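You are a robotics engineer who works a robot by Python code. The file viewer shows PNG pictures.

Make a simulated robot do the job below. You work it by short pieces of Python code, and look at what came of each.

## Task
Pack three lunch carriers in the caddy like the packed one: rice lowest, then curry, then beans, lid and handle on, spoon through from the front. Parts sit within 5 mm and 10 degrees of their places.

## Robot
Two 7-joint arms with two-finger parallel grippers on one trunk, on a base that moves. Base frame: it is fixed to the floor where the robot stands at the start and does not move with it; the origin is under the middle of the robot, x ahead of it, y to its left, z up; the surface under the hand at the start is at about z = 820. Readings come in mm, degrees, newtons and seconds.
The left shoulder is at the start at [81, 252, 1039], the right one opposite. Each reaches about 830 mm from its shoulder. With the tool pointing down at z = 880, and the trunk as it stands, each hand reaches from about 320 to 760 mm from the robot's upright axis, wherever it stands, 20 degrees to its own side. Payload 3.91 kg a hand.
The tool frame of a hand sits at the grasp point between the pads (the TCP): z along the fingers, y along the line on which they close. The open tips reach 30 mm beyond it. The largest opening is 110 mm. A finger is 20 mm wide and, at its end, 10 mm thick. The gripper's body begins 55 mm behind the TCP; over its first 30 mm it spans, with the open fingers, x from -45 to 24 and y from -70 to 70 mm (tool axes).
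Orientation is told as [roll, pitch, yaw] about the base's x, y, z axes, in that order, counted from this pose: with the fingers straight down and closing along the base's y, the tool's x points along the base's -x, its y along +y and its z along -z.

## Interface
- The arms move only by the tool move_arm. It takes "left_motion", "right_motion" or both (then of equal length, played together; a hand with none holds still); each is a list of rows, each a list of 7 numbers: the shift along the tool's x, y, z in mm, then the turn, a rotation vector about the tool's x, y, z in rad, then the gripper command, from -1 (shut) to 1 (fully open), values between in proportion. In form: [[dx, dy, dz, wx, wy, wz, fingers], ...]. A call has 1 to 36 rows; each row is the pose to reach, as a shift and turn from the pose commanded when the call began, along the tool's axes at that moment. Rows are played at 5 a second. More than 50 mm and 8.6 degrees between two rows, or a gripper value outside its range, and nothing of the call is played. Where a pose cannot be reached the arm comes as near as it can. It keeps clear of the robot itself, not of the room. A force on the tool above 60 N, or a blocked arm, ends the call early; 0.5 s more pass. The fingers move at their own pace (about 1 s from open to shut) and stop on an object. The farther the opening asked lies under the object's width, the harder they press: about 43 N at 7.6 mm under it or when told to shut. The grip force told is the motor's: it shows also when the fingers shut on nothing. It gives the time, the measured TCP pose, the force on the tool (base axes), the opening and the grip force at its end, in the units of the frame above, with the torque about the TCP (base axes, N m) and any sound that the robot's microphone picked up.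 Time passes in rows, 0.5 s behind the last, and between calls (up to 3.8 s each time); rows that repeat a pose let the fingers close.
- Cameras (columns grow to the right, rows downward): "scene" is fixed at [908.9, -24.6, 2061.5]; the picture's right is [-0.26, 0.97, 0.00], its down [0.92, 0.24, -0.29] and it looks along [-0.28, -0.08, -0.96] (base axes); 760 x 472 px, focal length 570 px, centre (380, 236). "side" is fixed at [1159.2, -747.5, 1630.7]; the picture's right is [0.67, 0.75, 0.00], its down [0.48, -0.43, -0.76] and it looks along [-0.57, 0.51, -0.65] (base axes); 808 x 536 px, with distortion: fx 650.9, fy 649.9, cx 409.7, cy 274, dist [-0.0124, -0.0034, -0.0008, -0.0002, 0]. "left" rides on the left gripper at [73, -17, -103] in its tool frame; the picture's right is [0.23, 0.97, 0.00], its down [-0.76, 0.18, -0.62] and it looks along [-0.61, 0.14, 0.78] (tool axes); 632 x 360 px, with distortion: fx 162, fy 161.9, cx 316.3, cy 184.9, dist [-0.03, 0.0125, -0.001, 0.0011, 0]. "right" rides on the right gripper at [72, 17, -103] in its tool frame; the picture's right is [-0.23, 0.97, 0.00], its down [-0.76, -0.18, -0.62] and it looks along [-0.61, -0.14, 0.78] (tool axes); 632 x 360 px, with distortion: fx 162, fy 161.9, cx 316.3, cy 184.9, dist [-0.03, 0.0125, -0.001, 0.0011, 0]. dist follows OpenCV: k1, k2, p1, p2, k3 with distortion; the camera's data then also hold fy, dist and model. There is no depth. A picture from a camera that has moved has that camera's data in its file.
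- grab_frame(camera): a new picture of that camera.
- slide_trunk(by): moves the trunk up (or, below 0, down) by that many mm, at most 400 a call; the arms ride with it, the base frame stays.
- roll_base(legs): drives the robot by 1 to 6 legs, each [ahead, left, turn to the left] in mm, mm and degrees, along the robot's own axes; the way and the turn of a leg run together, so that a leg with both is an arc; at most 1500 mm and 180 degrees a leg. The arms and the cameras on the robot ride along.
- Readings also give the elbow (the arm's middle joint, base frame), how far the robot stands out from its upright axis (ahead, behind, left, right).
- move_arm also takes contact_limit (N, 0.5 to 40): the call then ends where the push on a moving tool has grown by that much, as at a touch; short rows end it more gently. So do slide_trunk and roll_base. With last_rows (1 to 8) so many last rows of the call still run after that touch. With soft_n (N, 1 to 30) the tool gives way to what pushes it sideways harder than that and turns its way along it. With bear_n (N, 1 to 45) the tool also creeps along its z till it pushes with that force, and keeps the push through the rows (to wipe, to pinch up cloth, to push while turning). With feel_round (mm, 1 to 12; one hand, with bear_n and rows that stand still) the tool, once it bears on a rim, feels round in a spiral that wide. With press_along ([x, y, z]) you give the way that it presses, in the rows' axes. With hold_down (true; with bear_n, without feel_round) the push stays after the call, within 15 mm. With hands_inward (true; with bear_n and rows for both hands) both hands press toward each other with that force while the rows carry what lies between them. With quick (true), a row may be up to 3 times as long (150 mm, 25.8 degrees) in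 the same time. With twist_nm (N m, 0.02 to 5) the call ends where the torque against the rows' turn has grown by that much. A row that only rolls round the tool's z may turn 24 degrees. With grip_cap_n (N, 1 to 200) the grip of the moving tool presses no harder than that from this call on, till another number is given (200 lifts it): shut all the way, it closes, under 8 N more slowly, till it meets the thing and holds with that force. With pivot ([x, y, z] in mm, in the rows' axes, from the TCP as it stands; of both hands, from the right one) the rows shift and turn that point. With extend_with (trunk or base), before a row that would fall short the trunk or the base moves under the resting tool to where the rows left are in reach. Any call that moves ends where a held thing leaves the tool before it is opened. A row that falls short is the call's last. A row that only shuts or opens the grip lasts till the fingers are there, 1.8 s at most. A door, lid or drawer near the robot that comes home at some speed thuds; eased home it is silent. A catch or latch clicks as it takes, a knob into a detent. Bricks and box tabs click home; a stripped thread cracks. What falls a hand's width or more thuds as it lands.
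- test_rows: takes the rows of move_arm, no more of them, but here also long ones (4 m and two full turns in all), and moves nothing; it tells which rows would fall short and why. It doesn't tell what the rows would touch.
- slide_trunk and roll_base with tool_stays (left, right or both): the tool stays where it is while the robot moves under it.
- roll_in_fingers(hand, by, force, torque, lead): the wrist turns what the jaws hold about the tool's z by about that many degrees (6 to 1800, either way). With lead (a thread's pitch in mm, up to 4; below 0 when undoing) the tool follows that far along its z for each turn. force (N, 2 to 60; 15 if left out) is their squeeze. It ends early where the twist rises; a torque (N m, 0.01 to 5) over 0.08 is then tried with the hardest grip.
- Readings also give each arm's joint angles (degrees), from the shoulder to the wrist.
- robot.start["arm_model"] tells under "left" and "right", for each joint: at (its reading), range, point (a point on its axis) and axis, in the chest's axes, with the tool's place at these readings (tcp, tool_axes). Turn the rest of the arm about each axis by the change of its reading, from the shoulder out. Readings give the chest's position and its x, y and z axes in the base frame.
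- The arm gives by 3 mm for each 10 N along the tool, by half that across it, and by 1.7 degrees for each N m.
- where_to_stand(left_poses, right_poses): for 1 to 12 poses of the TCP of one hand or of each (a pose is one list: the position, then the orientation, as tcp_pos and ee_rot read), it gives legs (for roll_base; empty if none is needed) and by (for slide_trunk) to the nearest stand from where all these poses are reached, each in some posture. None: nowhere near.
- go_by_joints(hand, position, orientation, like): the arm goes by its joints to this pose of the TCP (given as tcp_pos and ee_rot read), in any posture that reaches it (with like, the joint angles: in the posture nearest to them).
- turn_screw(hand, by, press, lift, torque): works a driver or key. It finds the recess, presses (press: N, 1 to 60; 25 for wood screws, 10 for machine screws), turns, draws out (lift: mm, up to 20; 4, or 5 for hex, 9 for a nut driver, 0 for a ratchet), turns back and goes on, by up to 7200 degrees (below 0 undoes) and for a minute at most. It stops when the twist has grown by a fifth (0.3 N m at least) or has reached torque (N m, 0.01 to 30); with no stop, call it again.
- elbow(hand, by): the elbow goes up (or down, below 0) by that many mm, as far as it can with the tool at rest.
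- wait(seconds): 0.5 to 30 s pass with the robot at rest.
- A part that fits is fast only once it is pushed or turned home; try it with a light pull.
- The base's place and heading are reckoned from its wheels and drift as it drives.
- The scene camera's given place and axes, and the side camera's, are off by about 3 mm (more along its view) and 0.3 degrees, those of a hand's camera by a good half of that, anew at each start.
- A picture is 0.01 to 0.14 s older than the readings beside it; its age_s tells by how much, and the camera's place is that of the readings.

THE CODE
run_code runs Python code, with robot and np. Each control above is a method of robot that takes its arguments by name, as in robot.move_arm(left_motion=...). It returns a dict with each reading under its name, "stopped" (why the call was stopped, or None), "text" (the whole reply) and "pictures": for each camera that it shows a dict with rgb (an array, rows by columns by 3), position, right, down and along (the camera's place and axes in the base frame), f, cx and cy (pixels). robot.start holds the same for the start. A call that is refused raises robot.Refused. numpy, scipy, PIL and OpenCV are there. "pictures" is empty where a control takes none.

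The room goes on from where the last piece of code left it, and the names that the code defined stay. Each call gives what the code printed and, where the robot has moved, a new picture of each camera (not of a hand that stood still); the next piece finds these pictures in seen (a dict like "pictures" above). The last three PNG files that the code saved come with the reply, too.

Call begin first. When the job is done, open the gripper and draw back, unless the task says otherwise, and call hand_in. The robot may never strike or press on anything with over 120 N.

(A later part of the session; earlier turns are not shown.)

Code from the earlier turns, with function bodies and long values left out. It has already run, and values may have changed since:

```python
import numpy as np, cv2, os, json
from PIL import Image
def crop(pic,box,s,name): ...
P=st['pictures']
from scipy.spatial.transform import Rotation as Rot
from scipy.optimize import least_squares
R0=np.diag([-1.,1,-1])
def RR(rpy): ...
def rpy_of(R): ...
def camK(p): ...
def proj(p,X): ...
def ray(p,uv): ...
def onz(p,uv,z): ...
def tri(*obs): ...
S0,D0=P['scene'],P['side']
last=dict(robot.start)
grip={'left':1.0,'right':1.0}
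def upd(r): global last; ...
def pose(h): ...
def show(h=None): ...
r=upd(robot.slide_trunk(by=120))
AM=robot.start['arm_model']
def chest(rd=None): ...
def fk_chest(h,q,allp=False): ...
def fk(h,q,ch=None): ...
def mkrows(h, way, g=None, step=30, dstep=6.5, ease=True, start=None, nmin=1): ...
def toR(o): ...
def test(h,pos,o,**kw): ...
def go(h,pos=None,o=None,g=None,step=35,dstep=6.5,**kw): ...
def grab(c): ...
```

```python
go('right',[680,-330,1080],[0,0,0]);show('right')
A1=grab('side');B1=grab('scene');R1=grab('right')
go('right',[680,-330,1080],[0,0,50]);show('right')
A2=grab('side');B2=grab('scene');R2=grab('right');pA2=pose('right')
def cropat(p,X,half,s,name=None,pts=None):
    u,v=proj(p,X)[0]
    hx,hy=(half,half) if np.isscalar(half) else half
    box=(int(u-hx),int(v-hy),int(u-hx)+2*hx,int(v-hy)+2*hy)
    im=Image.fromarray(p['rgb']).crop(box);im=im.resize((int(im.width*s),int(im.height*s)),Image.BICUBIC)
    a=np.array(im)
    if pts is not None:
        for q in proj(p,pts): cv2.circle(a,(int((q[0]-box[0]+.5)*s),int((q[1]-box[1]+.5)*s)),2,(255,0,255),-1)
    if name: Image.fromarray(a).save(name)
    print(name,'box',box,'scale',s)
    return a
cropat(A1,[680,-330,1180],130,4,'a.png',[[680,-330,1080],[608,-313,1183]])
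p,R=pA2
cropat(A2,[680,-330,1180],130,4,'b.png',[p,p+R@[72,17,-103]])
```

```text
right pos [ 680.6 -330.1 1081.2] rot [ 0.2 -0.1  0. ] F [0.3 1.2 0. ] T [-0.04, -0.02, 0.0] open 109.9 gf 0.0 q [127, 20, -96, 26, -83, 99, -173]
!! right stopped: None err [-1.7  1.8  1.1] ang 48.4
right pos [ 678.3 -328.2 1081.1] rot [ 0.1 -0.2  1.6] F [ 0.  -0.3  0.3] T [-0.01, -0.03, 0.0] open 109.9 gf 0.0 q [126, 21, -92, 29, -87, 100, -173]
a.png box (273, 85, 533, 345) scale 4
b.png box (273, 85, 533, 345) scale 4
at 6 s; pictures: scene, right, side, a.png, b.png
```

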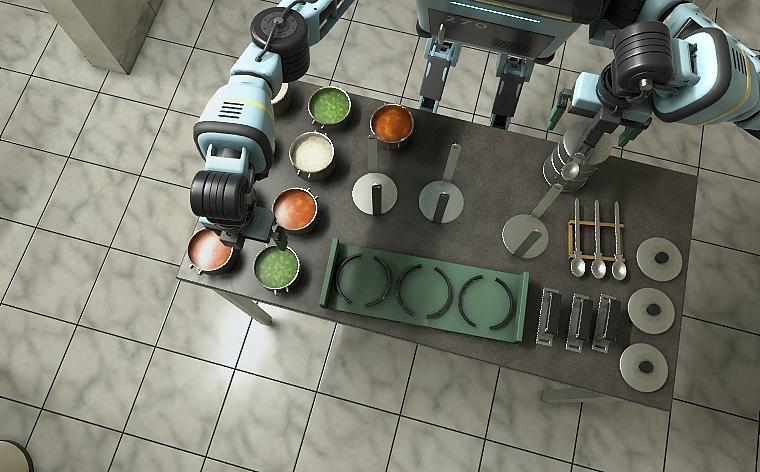

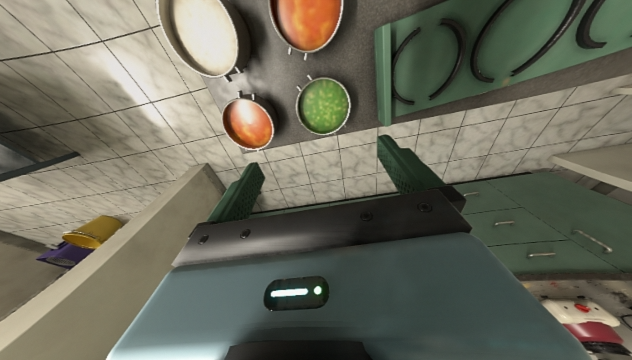

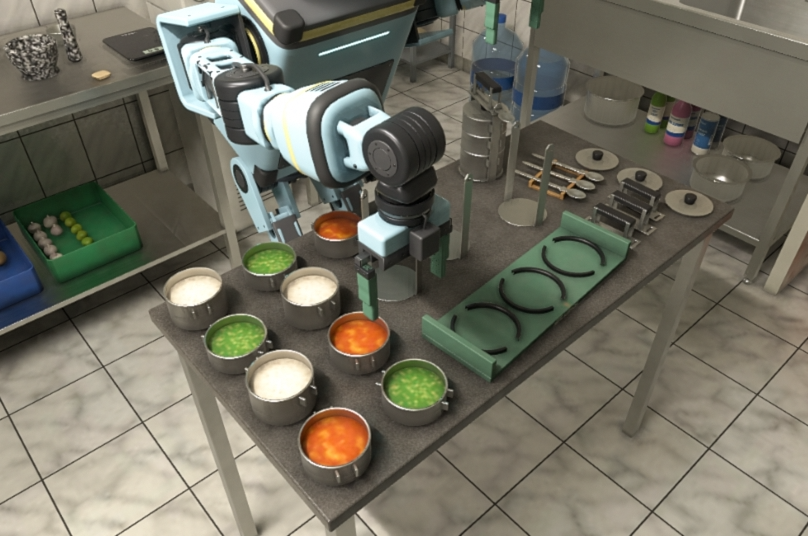

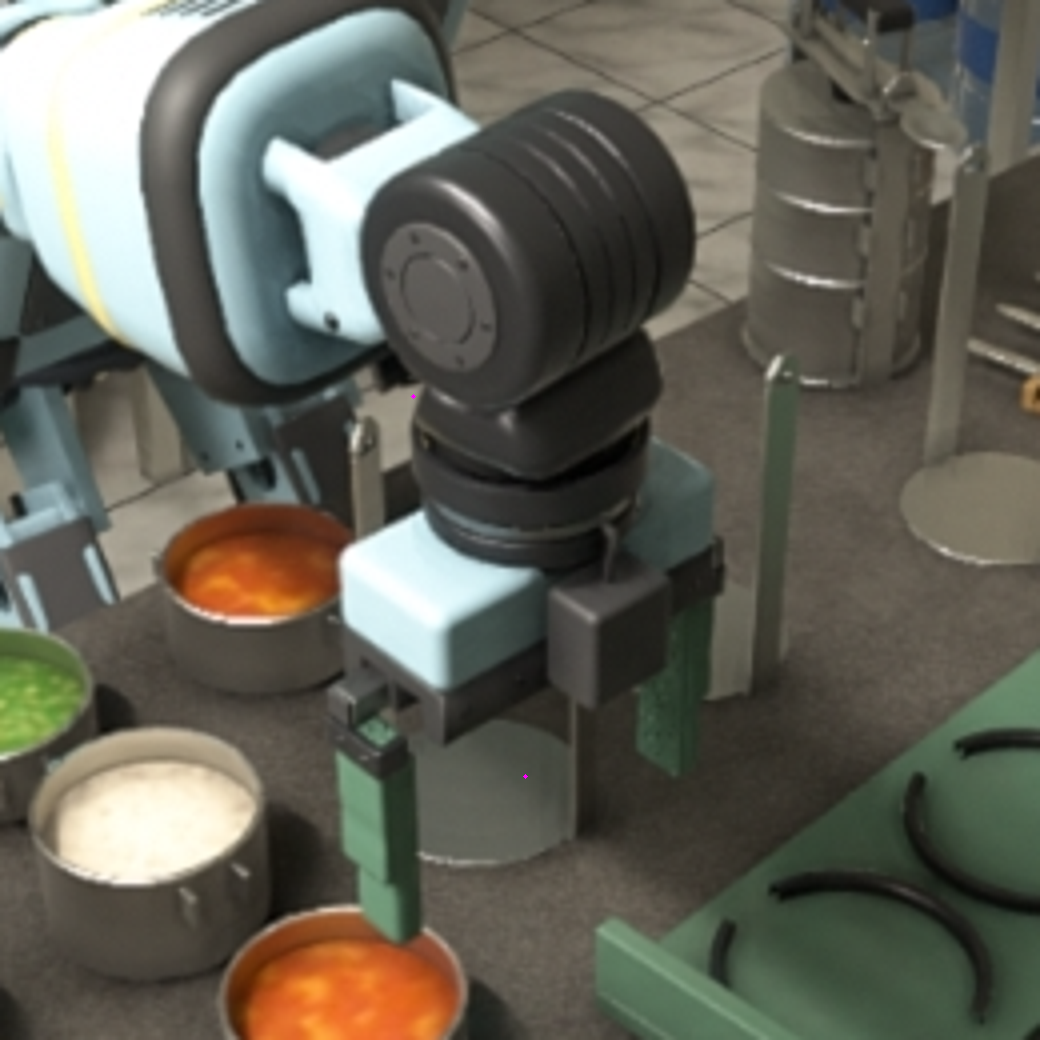

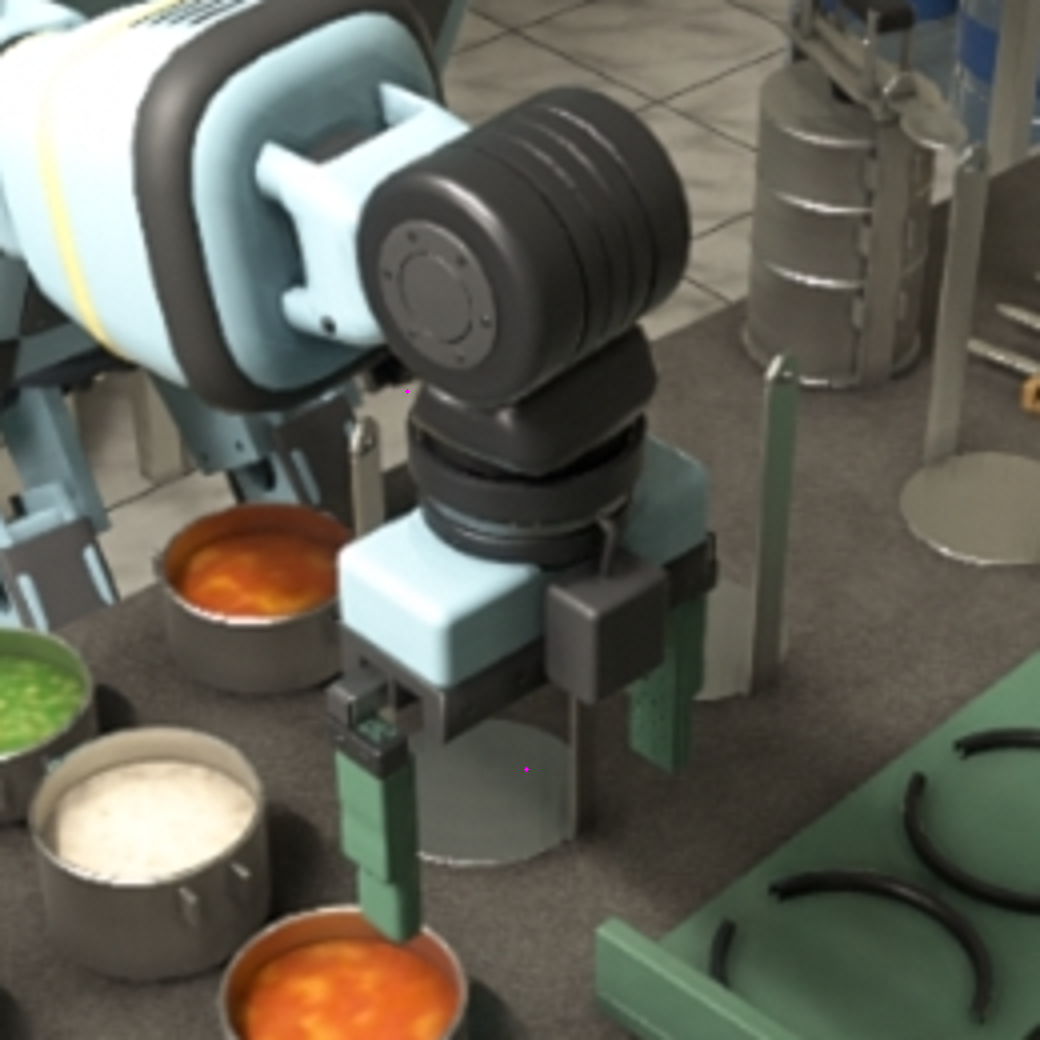

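```python
def ik(h,pos,R,q0,ch=None,w=0.02,qref=None,margin=1.0):
    c,C=ch or chest()
    pt=C.T@(np.array(pos,float)-c);Rt=C.T@R
    rg=np.array(AM[h]['range']);lo=rg[:,0]+margin;hi=rg[:,1]-margin
    q0=np.clip(np.array(q0,float),lo+1e-3,hi-1e-3);qref=q0 if qref is None else np.array(qref,float)
    def f(q):
        p,Rq=fk_chest(h,q)
        return np.r_[p-pt,300*Rot.from_matrix(Rq@Rt.T).as_rotvec(),w*(q-qref)]
    s=least_squares(f,q0,bounds=(lo,hi),max_nfev=60)
    return s.x,np.linalg.norm(s.fun[:6])
for name,X,yaw in [('p1 low',[655,-127,905],4),('p1 high',[655,-127,1100],4),('p3 low',[635,142,905],4),('p3 high',[635,142,1100],4),('rice1',[271,-467,890],-15),('cur3',[680,-465,875],-25),('cur1',[285,-161,875],15),('bean3',[680,-316,870],30),('frame1',[446,-161,900],20)]:
    for q0 in ([100,30,-70,70,-80,90,-140],[100,30,-70,70,100,-90,40]):
        q,e=ik('right',X,RR([0,0,yaw]),q0)
        print(name,np.round(q).astype(int),round(e,1),fk('right',q)[2][3])
```

```text
p1 low [ 107   11  -84   47  -99   87 -148] 0.0 [ 389.3 -283.1 1113.4]
p1 low [107  11 -84  47  81 -87  32] 0.0 [ 389.3 -283.1 1113.4]
p1 high [ 124    7  -80   40  -92  104 -151] 0.0 [ 388.3 -264.1 1216.7]
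p1 high [ 124    7  -80   40   88 -104   29] 0.0 [ 388.3 -264.  1216.7]
p3 low [ 108  -22  -90   24  -95   80 -138] 52.2 [ 355.1  -98.8 1124.3]
p3 low [108 -22 -90  24  85 -80  42] 52.2 [ 355.1  -98.8 1124.3]
p3 high [ 128  -22  -90   23  -81   93 -138] 59.7 [ 349.1  -98.8 1225.5]
p3 high [128 -22 -90  23  99 -93  42] 59.8 [ 349.1  -98.8 1225.5]
rice1 [  91  106  -87  133  -99   71 -136] 0.0 [   3.  -579.4 1184.2]
rice1 [ 91 106 -87 133  81 -71  44] 0.0 [   3.1 -579.4 1184.2]
cur3 [ 106   24  -84   11  -94   81 -168] 16.8 [ 372.3 -359.1 1110.5]
cur3 [105  24 -72  11  74 -82  11] 16.9 [ 372.3 -359.1 1110.5]
cur1 [  85   45  -82  143 -114   98 -101] 1.2 [ 282.1 -467.7 1034.1]
cur1 [ 85  45 -82 143  66 -98  79] 1.2 [ 281.8 -467.6 1033.4]
bean3 [ 114   33 -107   65  -90   71 -171] 64.7 [ 353.9 -408.8 1142.4]
bean3 [104  21 -84  32  83 -83 -19] 0.0 [ 375.6 -344.8 1102.1]
frame1 [  97   40  -81  113 -103   93 -128] 0.0 [ 321.7 -443.4 1080. ]
frame1 [ 97  40 -81 113  77 -93  52] 0.0 [ 321.7 -443.4 1080. ]
at 6 s; pictures: none, as the robot has not moved
```

```python
go('right',[660,-330,1100],[0,0,-70])
go('right',[660,-330,1100],[0,0,-132]);show('right')
A3=grab('side');pA3=pose('right')
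p,R=pA3
cropat(A3,[660,-330,1180],130,4,'a.png',[p,p+R@[72,17,-103]])
go('right',[600,-330,1130],[0,0,-180]);show('right')
A4=grab('side');pA4=pose('right');R4=grab('right')
p,R=pA4
cropat(A4,p+[0,0,80],130,4,'b.png',[p,p+R@[72,17,-103]])
crop(R4,(0,0,632,360),2.5,'c.png')
```

```text
right pos [ 659.7 -329.5 1098. ] rot [  -0.3    0.1 -131.8] F [-0.1 -0.1 -0.4] T [-0.01, 0.04, 0.02] open 109.9 gf 0.0 q [128, 27, -91, 41, -86, 102, -34]
a.png box (262, 78, 522, 338) scale 4
right pos [ 599.6 -331.3 1131.9] rot [  0.3   0.2 179.8] F [-0.1 -0.5  0.1] T [0.03, 0.03, 0.03] open 109.9 gf 0.1 q [131, 39, -88, 66, -84, 106, 28]
b.png box (229, 36, 489, 296) scale 4
at 15 s; pictures: scene, right, side, a.png, b.png, c.png
```

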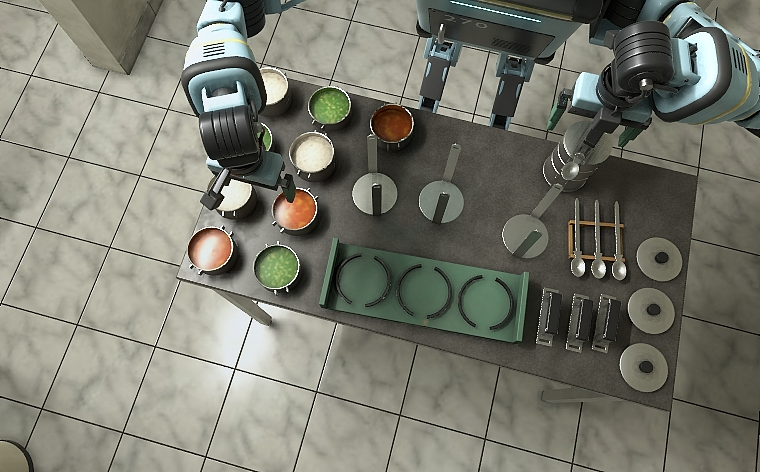

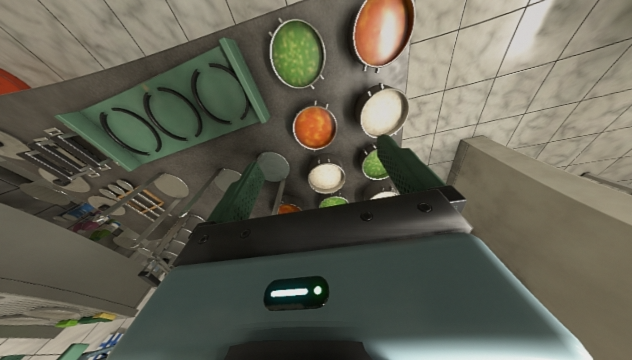

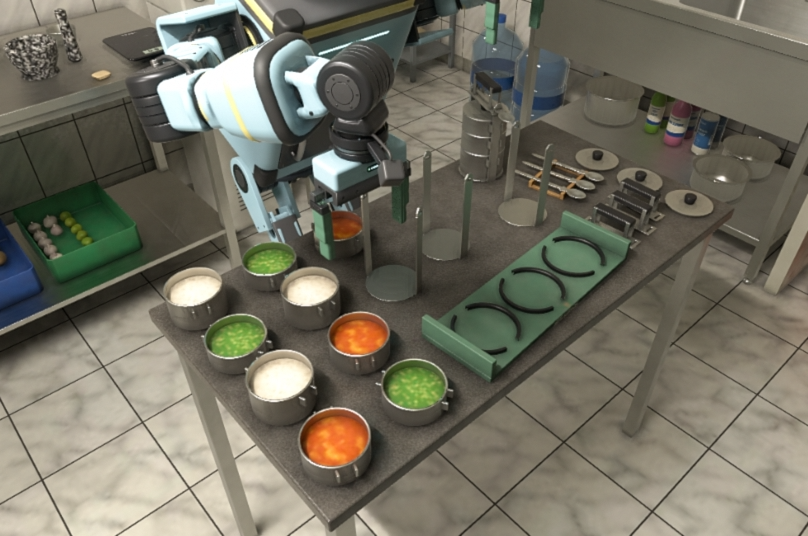

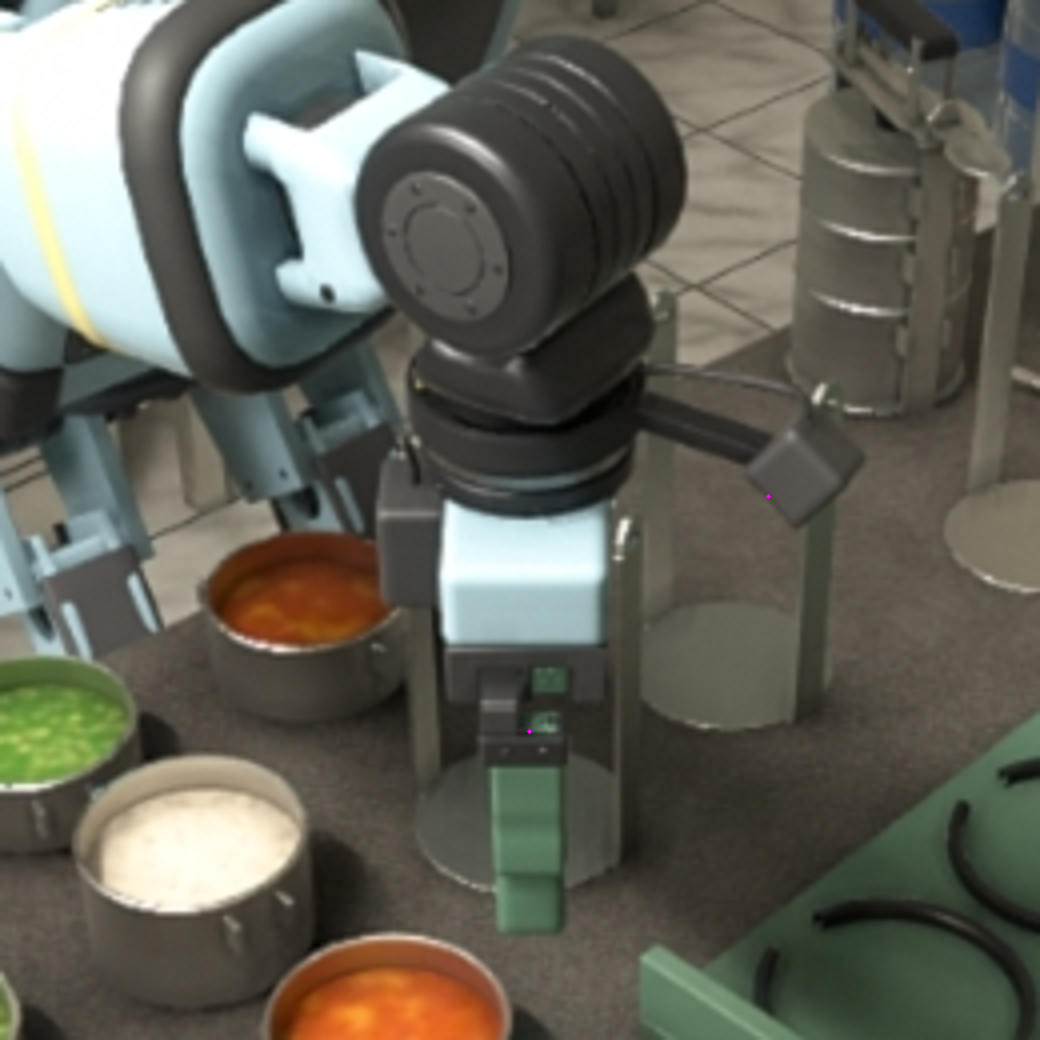

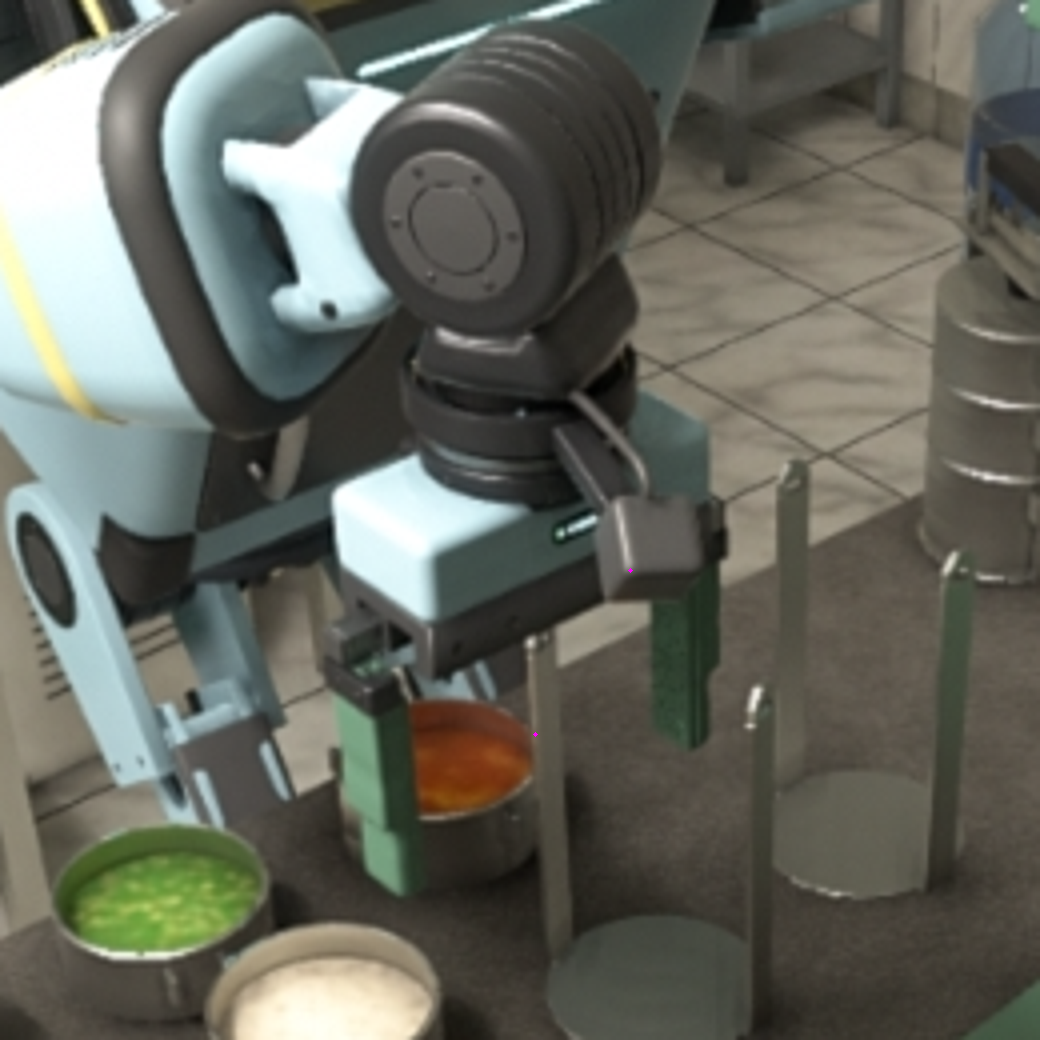

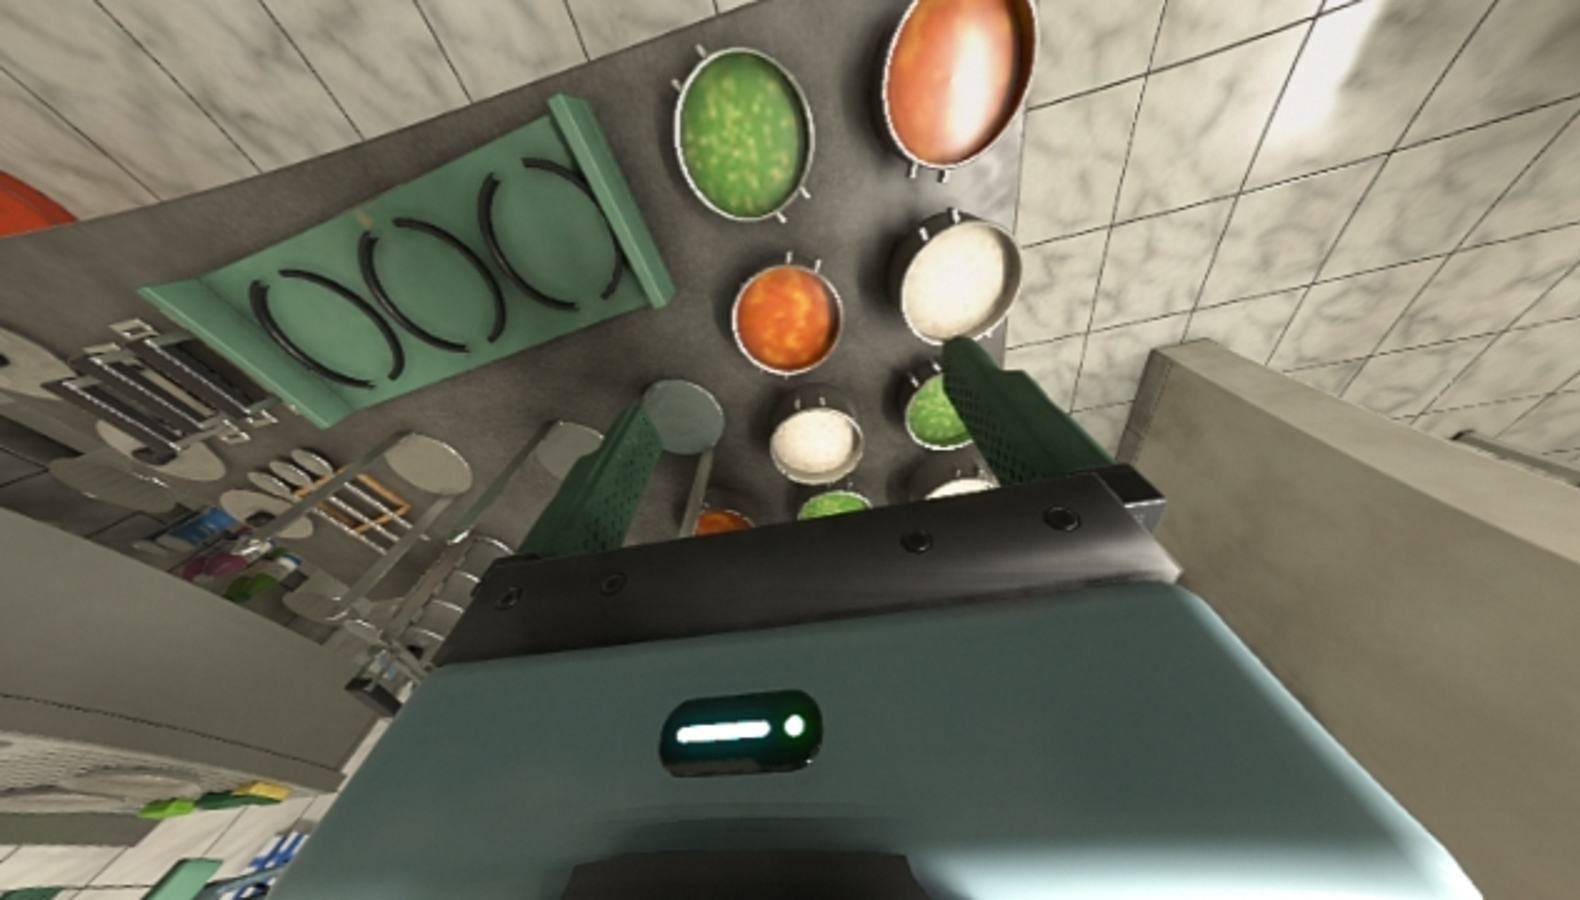

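```python
VIEWS=[]
def snap(h,fixed=False,tag=''):
    r=robot.grab_frame(camera=h);p=dict(r['pictures'][h]);p['cam']=h;p['tag']=tag
    p['tcp']=np.array(last[h+'_tcp_pos']);p['Rt']=RR(last[h+'_ee_rot']);p['q']=list(last[h+'_joint angles']);p['chest']=chest();p['keys']=list(r.keys())
    VIEWS.append(p);return p
def camintool(p):
    K,d,Rc,c=camK(p)
    return p['Rt'].T@(c-p['tcp']),Rot.from_matrix(p['Rt'].T@Rc.T).as_euler('xyz',degrees=True)
np.set_printoptions(precision=2)
for X,yaw in [([600,-330,1040],180),([610,-390,970],150),([600,-400,970],90),([560,-380,970],215),([480,-390,975],270),([470,-390,975],180),([400,-390,975],130),([330,-390,985],180)]:
    # go via yaw steps so the wrist turns the intended way
    go('right',X,[0,0,yaw])
    p=snap('right',tag='cal');print(len(VIEWS)-1,p['tcp'],np.array(last['right_ee_rot']),*camintool(p),np.round(p['q']).astype(int),fk('right',p['q'])[0]-p['tcp'])
print(p['keys'])
def sheet(ims,name,cols=2,s=1.0):
    ims=[cv2.resize(i,None,fx=s,fy=s,interpolation=cv2.INTER_CUBIC) if s!=1 else i for i in ims]
    h=max(i.shape[0] for i in ims);w=max(i.shape[1] for i in ims);rows=(len(ims)+cols-1)//cols
    o=np.zeros((rows*h,cols*w,3),np.uint8)
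    for k,i in enumerate(ims): o[k//cols*h:k//cols*h+i.shape[0],k%cols*w:k%cols*w+i.shape[1]]=i
    Image.fromarray(o).save(name)
sheet([v['rgb'][:230] for v in VIEWS],'a.png',2,1.3)
```

```text
0 [ 598.2 -329.3 1040.4] [  -0.1   -0.1 -179.7] [  73.23   17.5  -103.66] [-38.44  -0.03 103.14] [122  43 -90  73 -86  97  30] [-0.16  1.33 -1.13]
1 [ 608.3 -390.2  969. ] [ -0.2  -0.1 149.8] [  75.26   16.93 -104.79] [-38.49  -0.04 103.19] [116  46 -91  66 -89  90  51] [ 1.86  0.77 -0.48]
2 [ 602.7 -399.7  969.2] [ 0.3  0.1 90.2] [  73.43   14.8  -104.4 ] [-38.5    0.08 103.19] [115  48 -90  68 -90  91 110] [ 0.65  0.18 -0.14]
3 [ 562.  -380.   971.2] [   0.2    0.1 -145. ] [  71.96   18.15 -103.21] [-38.59  -0.03 103.23] [116  54 -91  84 -90  90  -6] [-2.61 -0.91 -1.39]
4 [ 477.9 -388.   974.9] [  0.2  -0.2 -90.1] [  70.07   17.64 -103.28] [-38.6    0.03 103.19] [117  68 -91 104 -89  91 -53] [ 0.1  -1.44  0.08]
!! right stopped: None err [ 0.8 -1.3  2.8] ang 0.2
5 [ 470.8 -391.3  977.8] [  0.1   0.1 179.9] [  73.61   18.45 -103.34] [-38.52  -0.07 103.11] [114  69 -89 105 -90  91  37] [ 0.44 -0.18  0.32]
6 [ 400.3 -390.   972.3] [  0.1  -0.2 129.9] [  73.9    16.91 -103.53] [-38.57  -0.13 103.18] [111  79 -86 120 -90  91  92] [ 0.12  0.16 -0.26]
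7 [ 330.6 -390.3  985.4] [  -0.1   -0.1 -179.8] [  74.66   18.48 -103.36] [-38.64   0.07 103.1 ] [109  89 -82 134 -88  92  44] [-0.09 -0.1  -0.86]
['stopped', 'text', 'taken', 'pictures']
at 39 s; pictures: scene, right, side, a.png
```

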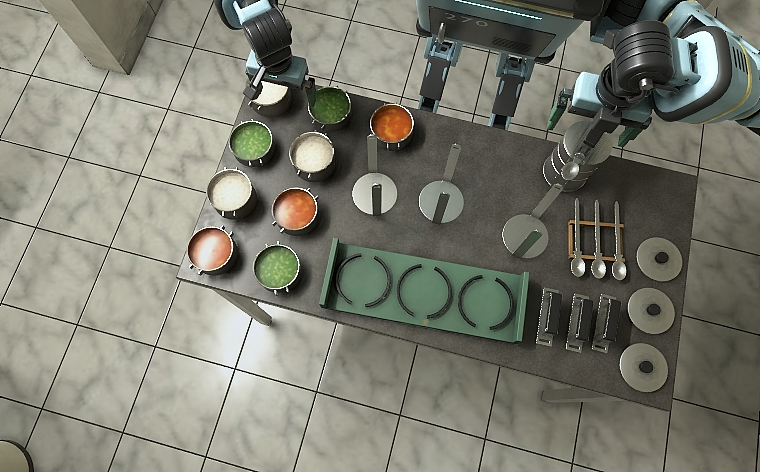

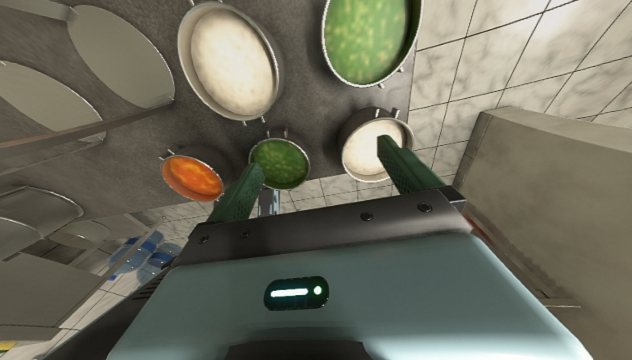

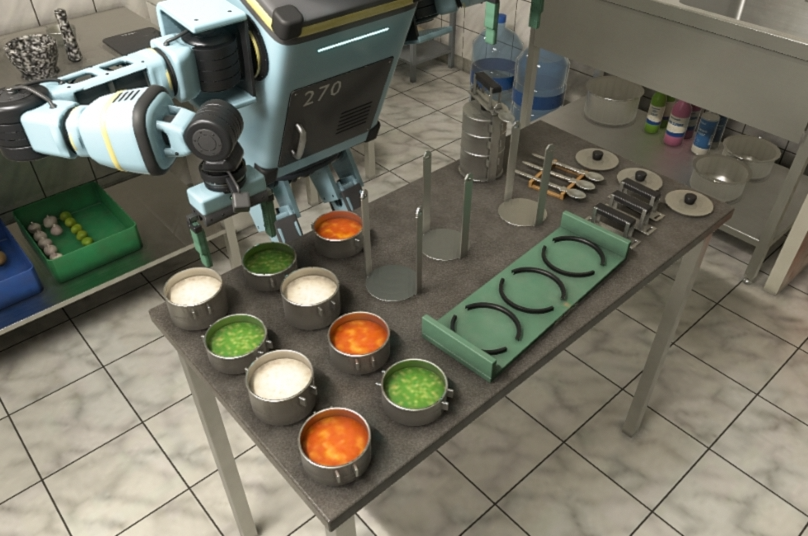

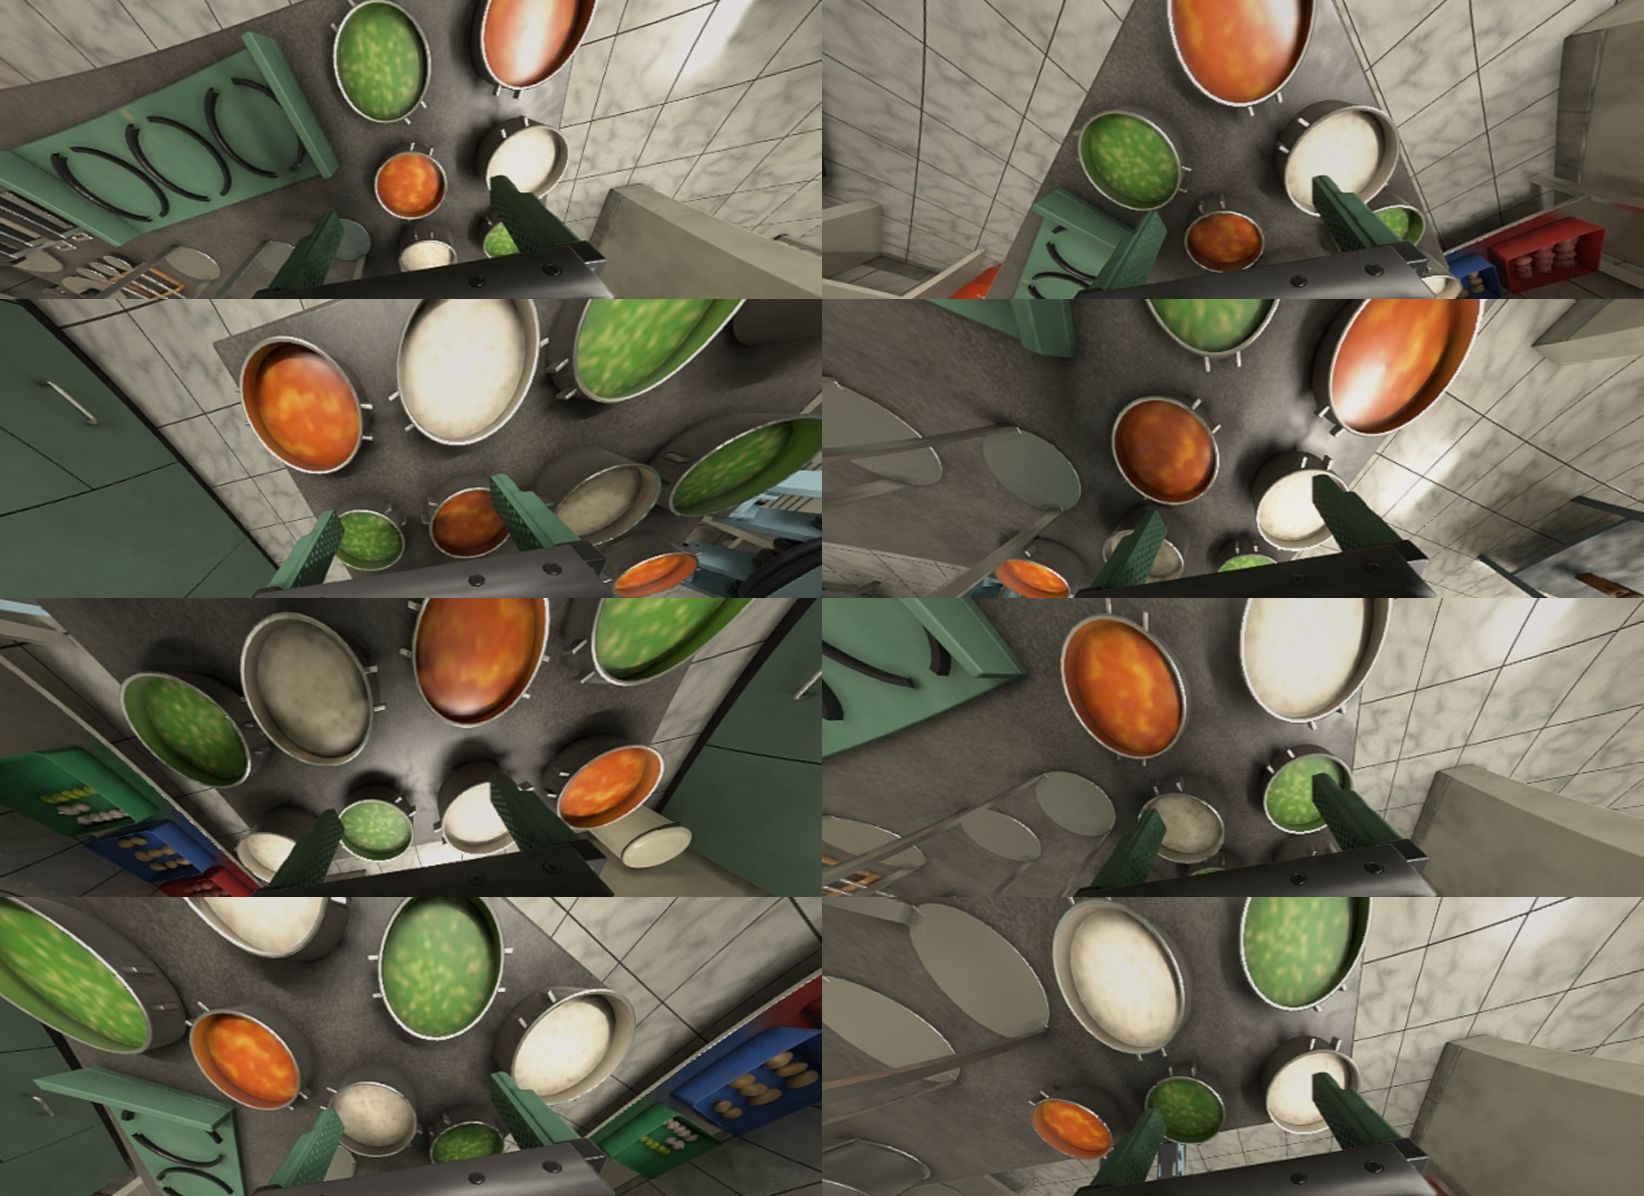

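```python
for i in range(3):
    upd(robot.wait(seconds=0.5));p=snap('right',tag='t');VIEWS.pop()
    print(last['t'],p['tcp'],last['right_ee_rot'],*camintool(p),p['position'],fk('right',p['q'])[0])
for X,yaw in [([400,-390,1000],180),([480,-380,1000],180),([480,-380,1040],200)]:
    r=go('right',X,[0,0,yaw]);print('move',r['t'],r['right_tcp_pos'],r['right_ee_rot'],r['pictures'].keys(),r['pictures']['right']['position'] if r['pictures'] else '')
    for i in range(2):
        upd(robot.wait(seconds=0.5));p=snap('right',tag='cal')
        if i==0: VIEWS.pop()
        print(last['t'],p['tcp'],last['right_ee_rot'],*camintool(p),p['position'],fk('right',p['q'])[0])
print(r['text'])
```

```text
39.4 [ 330.9 -390.3  985.3] [-0.1, -0.1, -179.9] [  74.59   18.55 -103.36] [-38.67   0.06 103.13] [ 405.7 -408.9 1088.5] [ 330.94 -390.8   984.56]
39.9 [ 331.  -390.3  985.4] [-0.1, -0.1, -179.9] [  73.39   18.35 -102.96] [-38.75   0.07 103.18] [ 404.6 -408.7 1088.2] [ 330.94 -390.8   984.56]
40.4 [ 331.  -390.3  985.4] [-0.1, -0.1, -179.9] [  73.39   18.35 -102.96] [-38.75   0.07 103.17] [ 404.6 -408.7 1088.2] [ 331.25 -390.8   985.03]
move 41.7 [401.7, -390.2, 1001.8] [-0.1, -0.2, -179.9] dict_keys([]) 
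42.2 [ 401.4 -390.  1001.3] [-0.1, -0.1, -179.9] [  72.79   17.75 -102.76] [-38.66   0.07 103.18] [ 474.4 -407.8 1103.9] [ 401.17 -389.75 1000.98]
42.7 [ 400.6 -391.3 1001.2] [-0.1, -0.1, -179.9] [  73.59   16.55 -102.76] [-38.67   0.07 103.18] [ 474.4 -407.9 1103.8] [ 401.17 -389.75 1000.98]
!! right stopped: None err [-3.8  2.  -5. ] ang 0.2
move 43.9 [476.2, -378.0, 995.0] [0.2, 0.1, -180.0] dict_keys([]) 
44.4 [ 475.4 -378.1  996.8] [0.2, 0.2, -180.0] [  73.66   17.46 -102.38] [-38.68   0.03 103.07] [ 548.7 -395.2 1099.5] [ 477.16 -376.98  995.71]
44.9 [ 475.3 -378.1  996.8] [0.2, 0.2, -180.0] [  73.66   17.56 -102.38] [-38.68   0.03 103.07] [ 548.6 -395.3 1099.5] [ 476.94 -377.74  995.73]
move 46.2 [481.4, -377.7, 1040.8] [-0.2, -0.1, -159.9] dict_keys([]) 
46.7 [ 481.4 -377.9 1040.8] [-0.2, -0.1, -160.0] [  73.41   20.25 -104.8 ] [-38.5    0.07 103.18] [ 557.6 -372.1 1145.4] [ 483.21 -377.95 1041.67]
47.2 [ 481.4 -378.  1040.7] [-0.2, 0.0, -160.1] [  73.62   20.12 -104.77] [-38.6    0.09 103.1 ] [ 557.6 -372.2 1145.4] [ 483.21 -377.95 1041.67]
t: 46.2
left_tcp_pos: [385.5, 197.5, 1212.7]
left_ee_rot: [-0.1, 0.1, 0.0]
left_ft_force: [0.1, 0.0, -0.3]
left_ft_torque: [-0.01, 0.0, -0.02]
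left_opening: 110.0
left_grasp_force: 0.0
left_joint angles: [133.8, 43.2, -70.1, 111.8, 118.2, -114.1, 77.4]
left_elbow: [298.0, 459.7, 1264.2]
right_tcp_pos: [481.4, -377.7, 1040.8]
right_ee_rot: [-0.2, -0.1, -159.9]
right_ft_force: [0.3, -0.4, 0.0]
right_ft_torque: [-0.03, 0.03, 0.0]
right_opening: 109.9
right_grasp_force: 0.0
right_joint angles: [112.5, 64.3, -77.1, 101.9, -87.9, 101.6, 17.6]
right_elbow: [227.0, -539.0, 1168.3]
right joints allow a turn about the tool's z of: [150.0, -190.0]
trunk travel left (down, up): [-423.0, 91.0]
robot x, y, heading: [-0.5, -1.0, 0.1]
stands out: [582.0, 280.0, 532.0, 610.0]
chest position: [38.5, 0.5, 1174.4]
chest axes: [[0.9148, 0.0, -0.4039], [0.0, 1.0, 0.0], [0.4039, 0.0, 0.9148]]
at 47 s; pictures: scene, right, side
```

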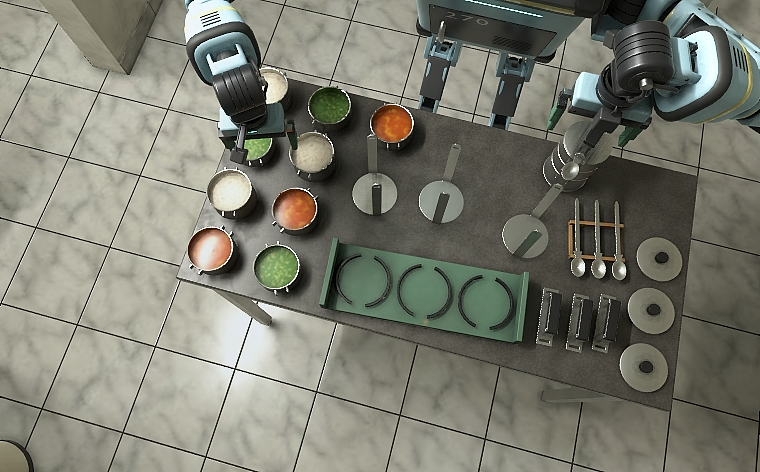

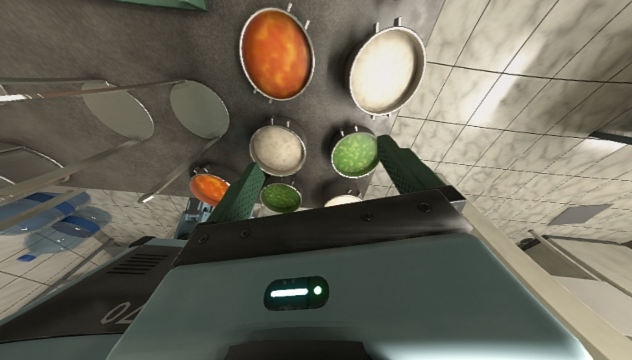

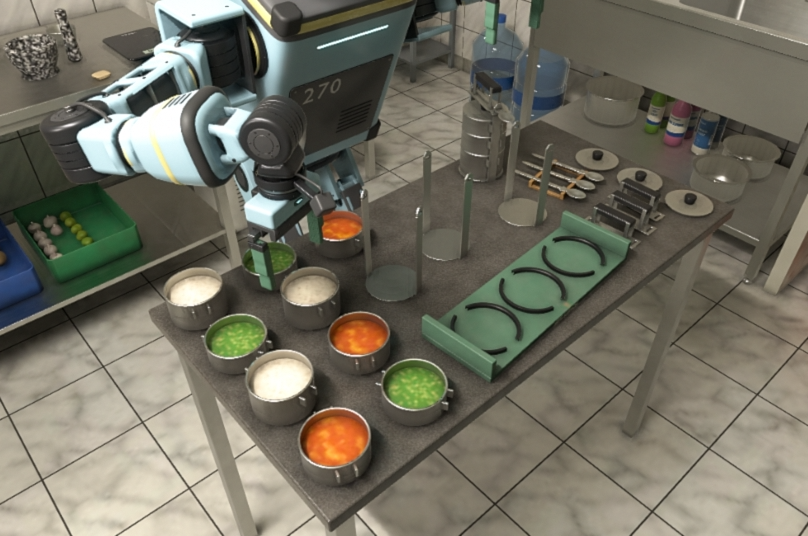

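```python
crop(VIEWS[6],(130,0,510,200),4,'a.png')
crop(VIEWS[2],(170,0,560,200),4,'b.png')
crop(VIEWS[6],(0,0,200,170),7,'c.png')
```

```text
at 47 s; pictures: a.png, b.png, c.png
```

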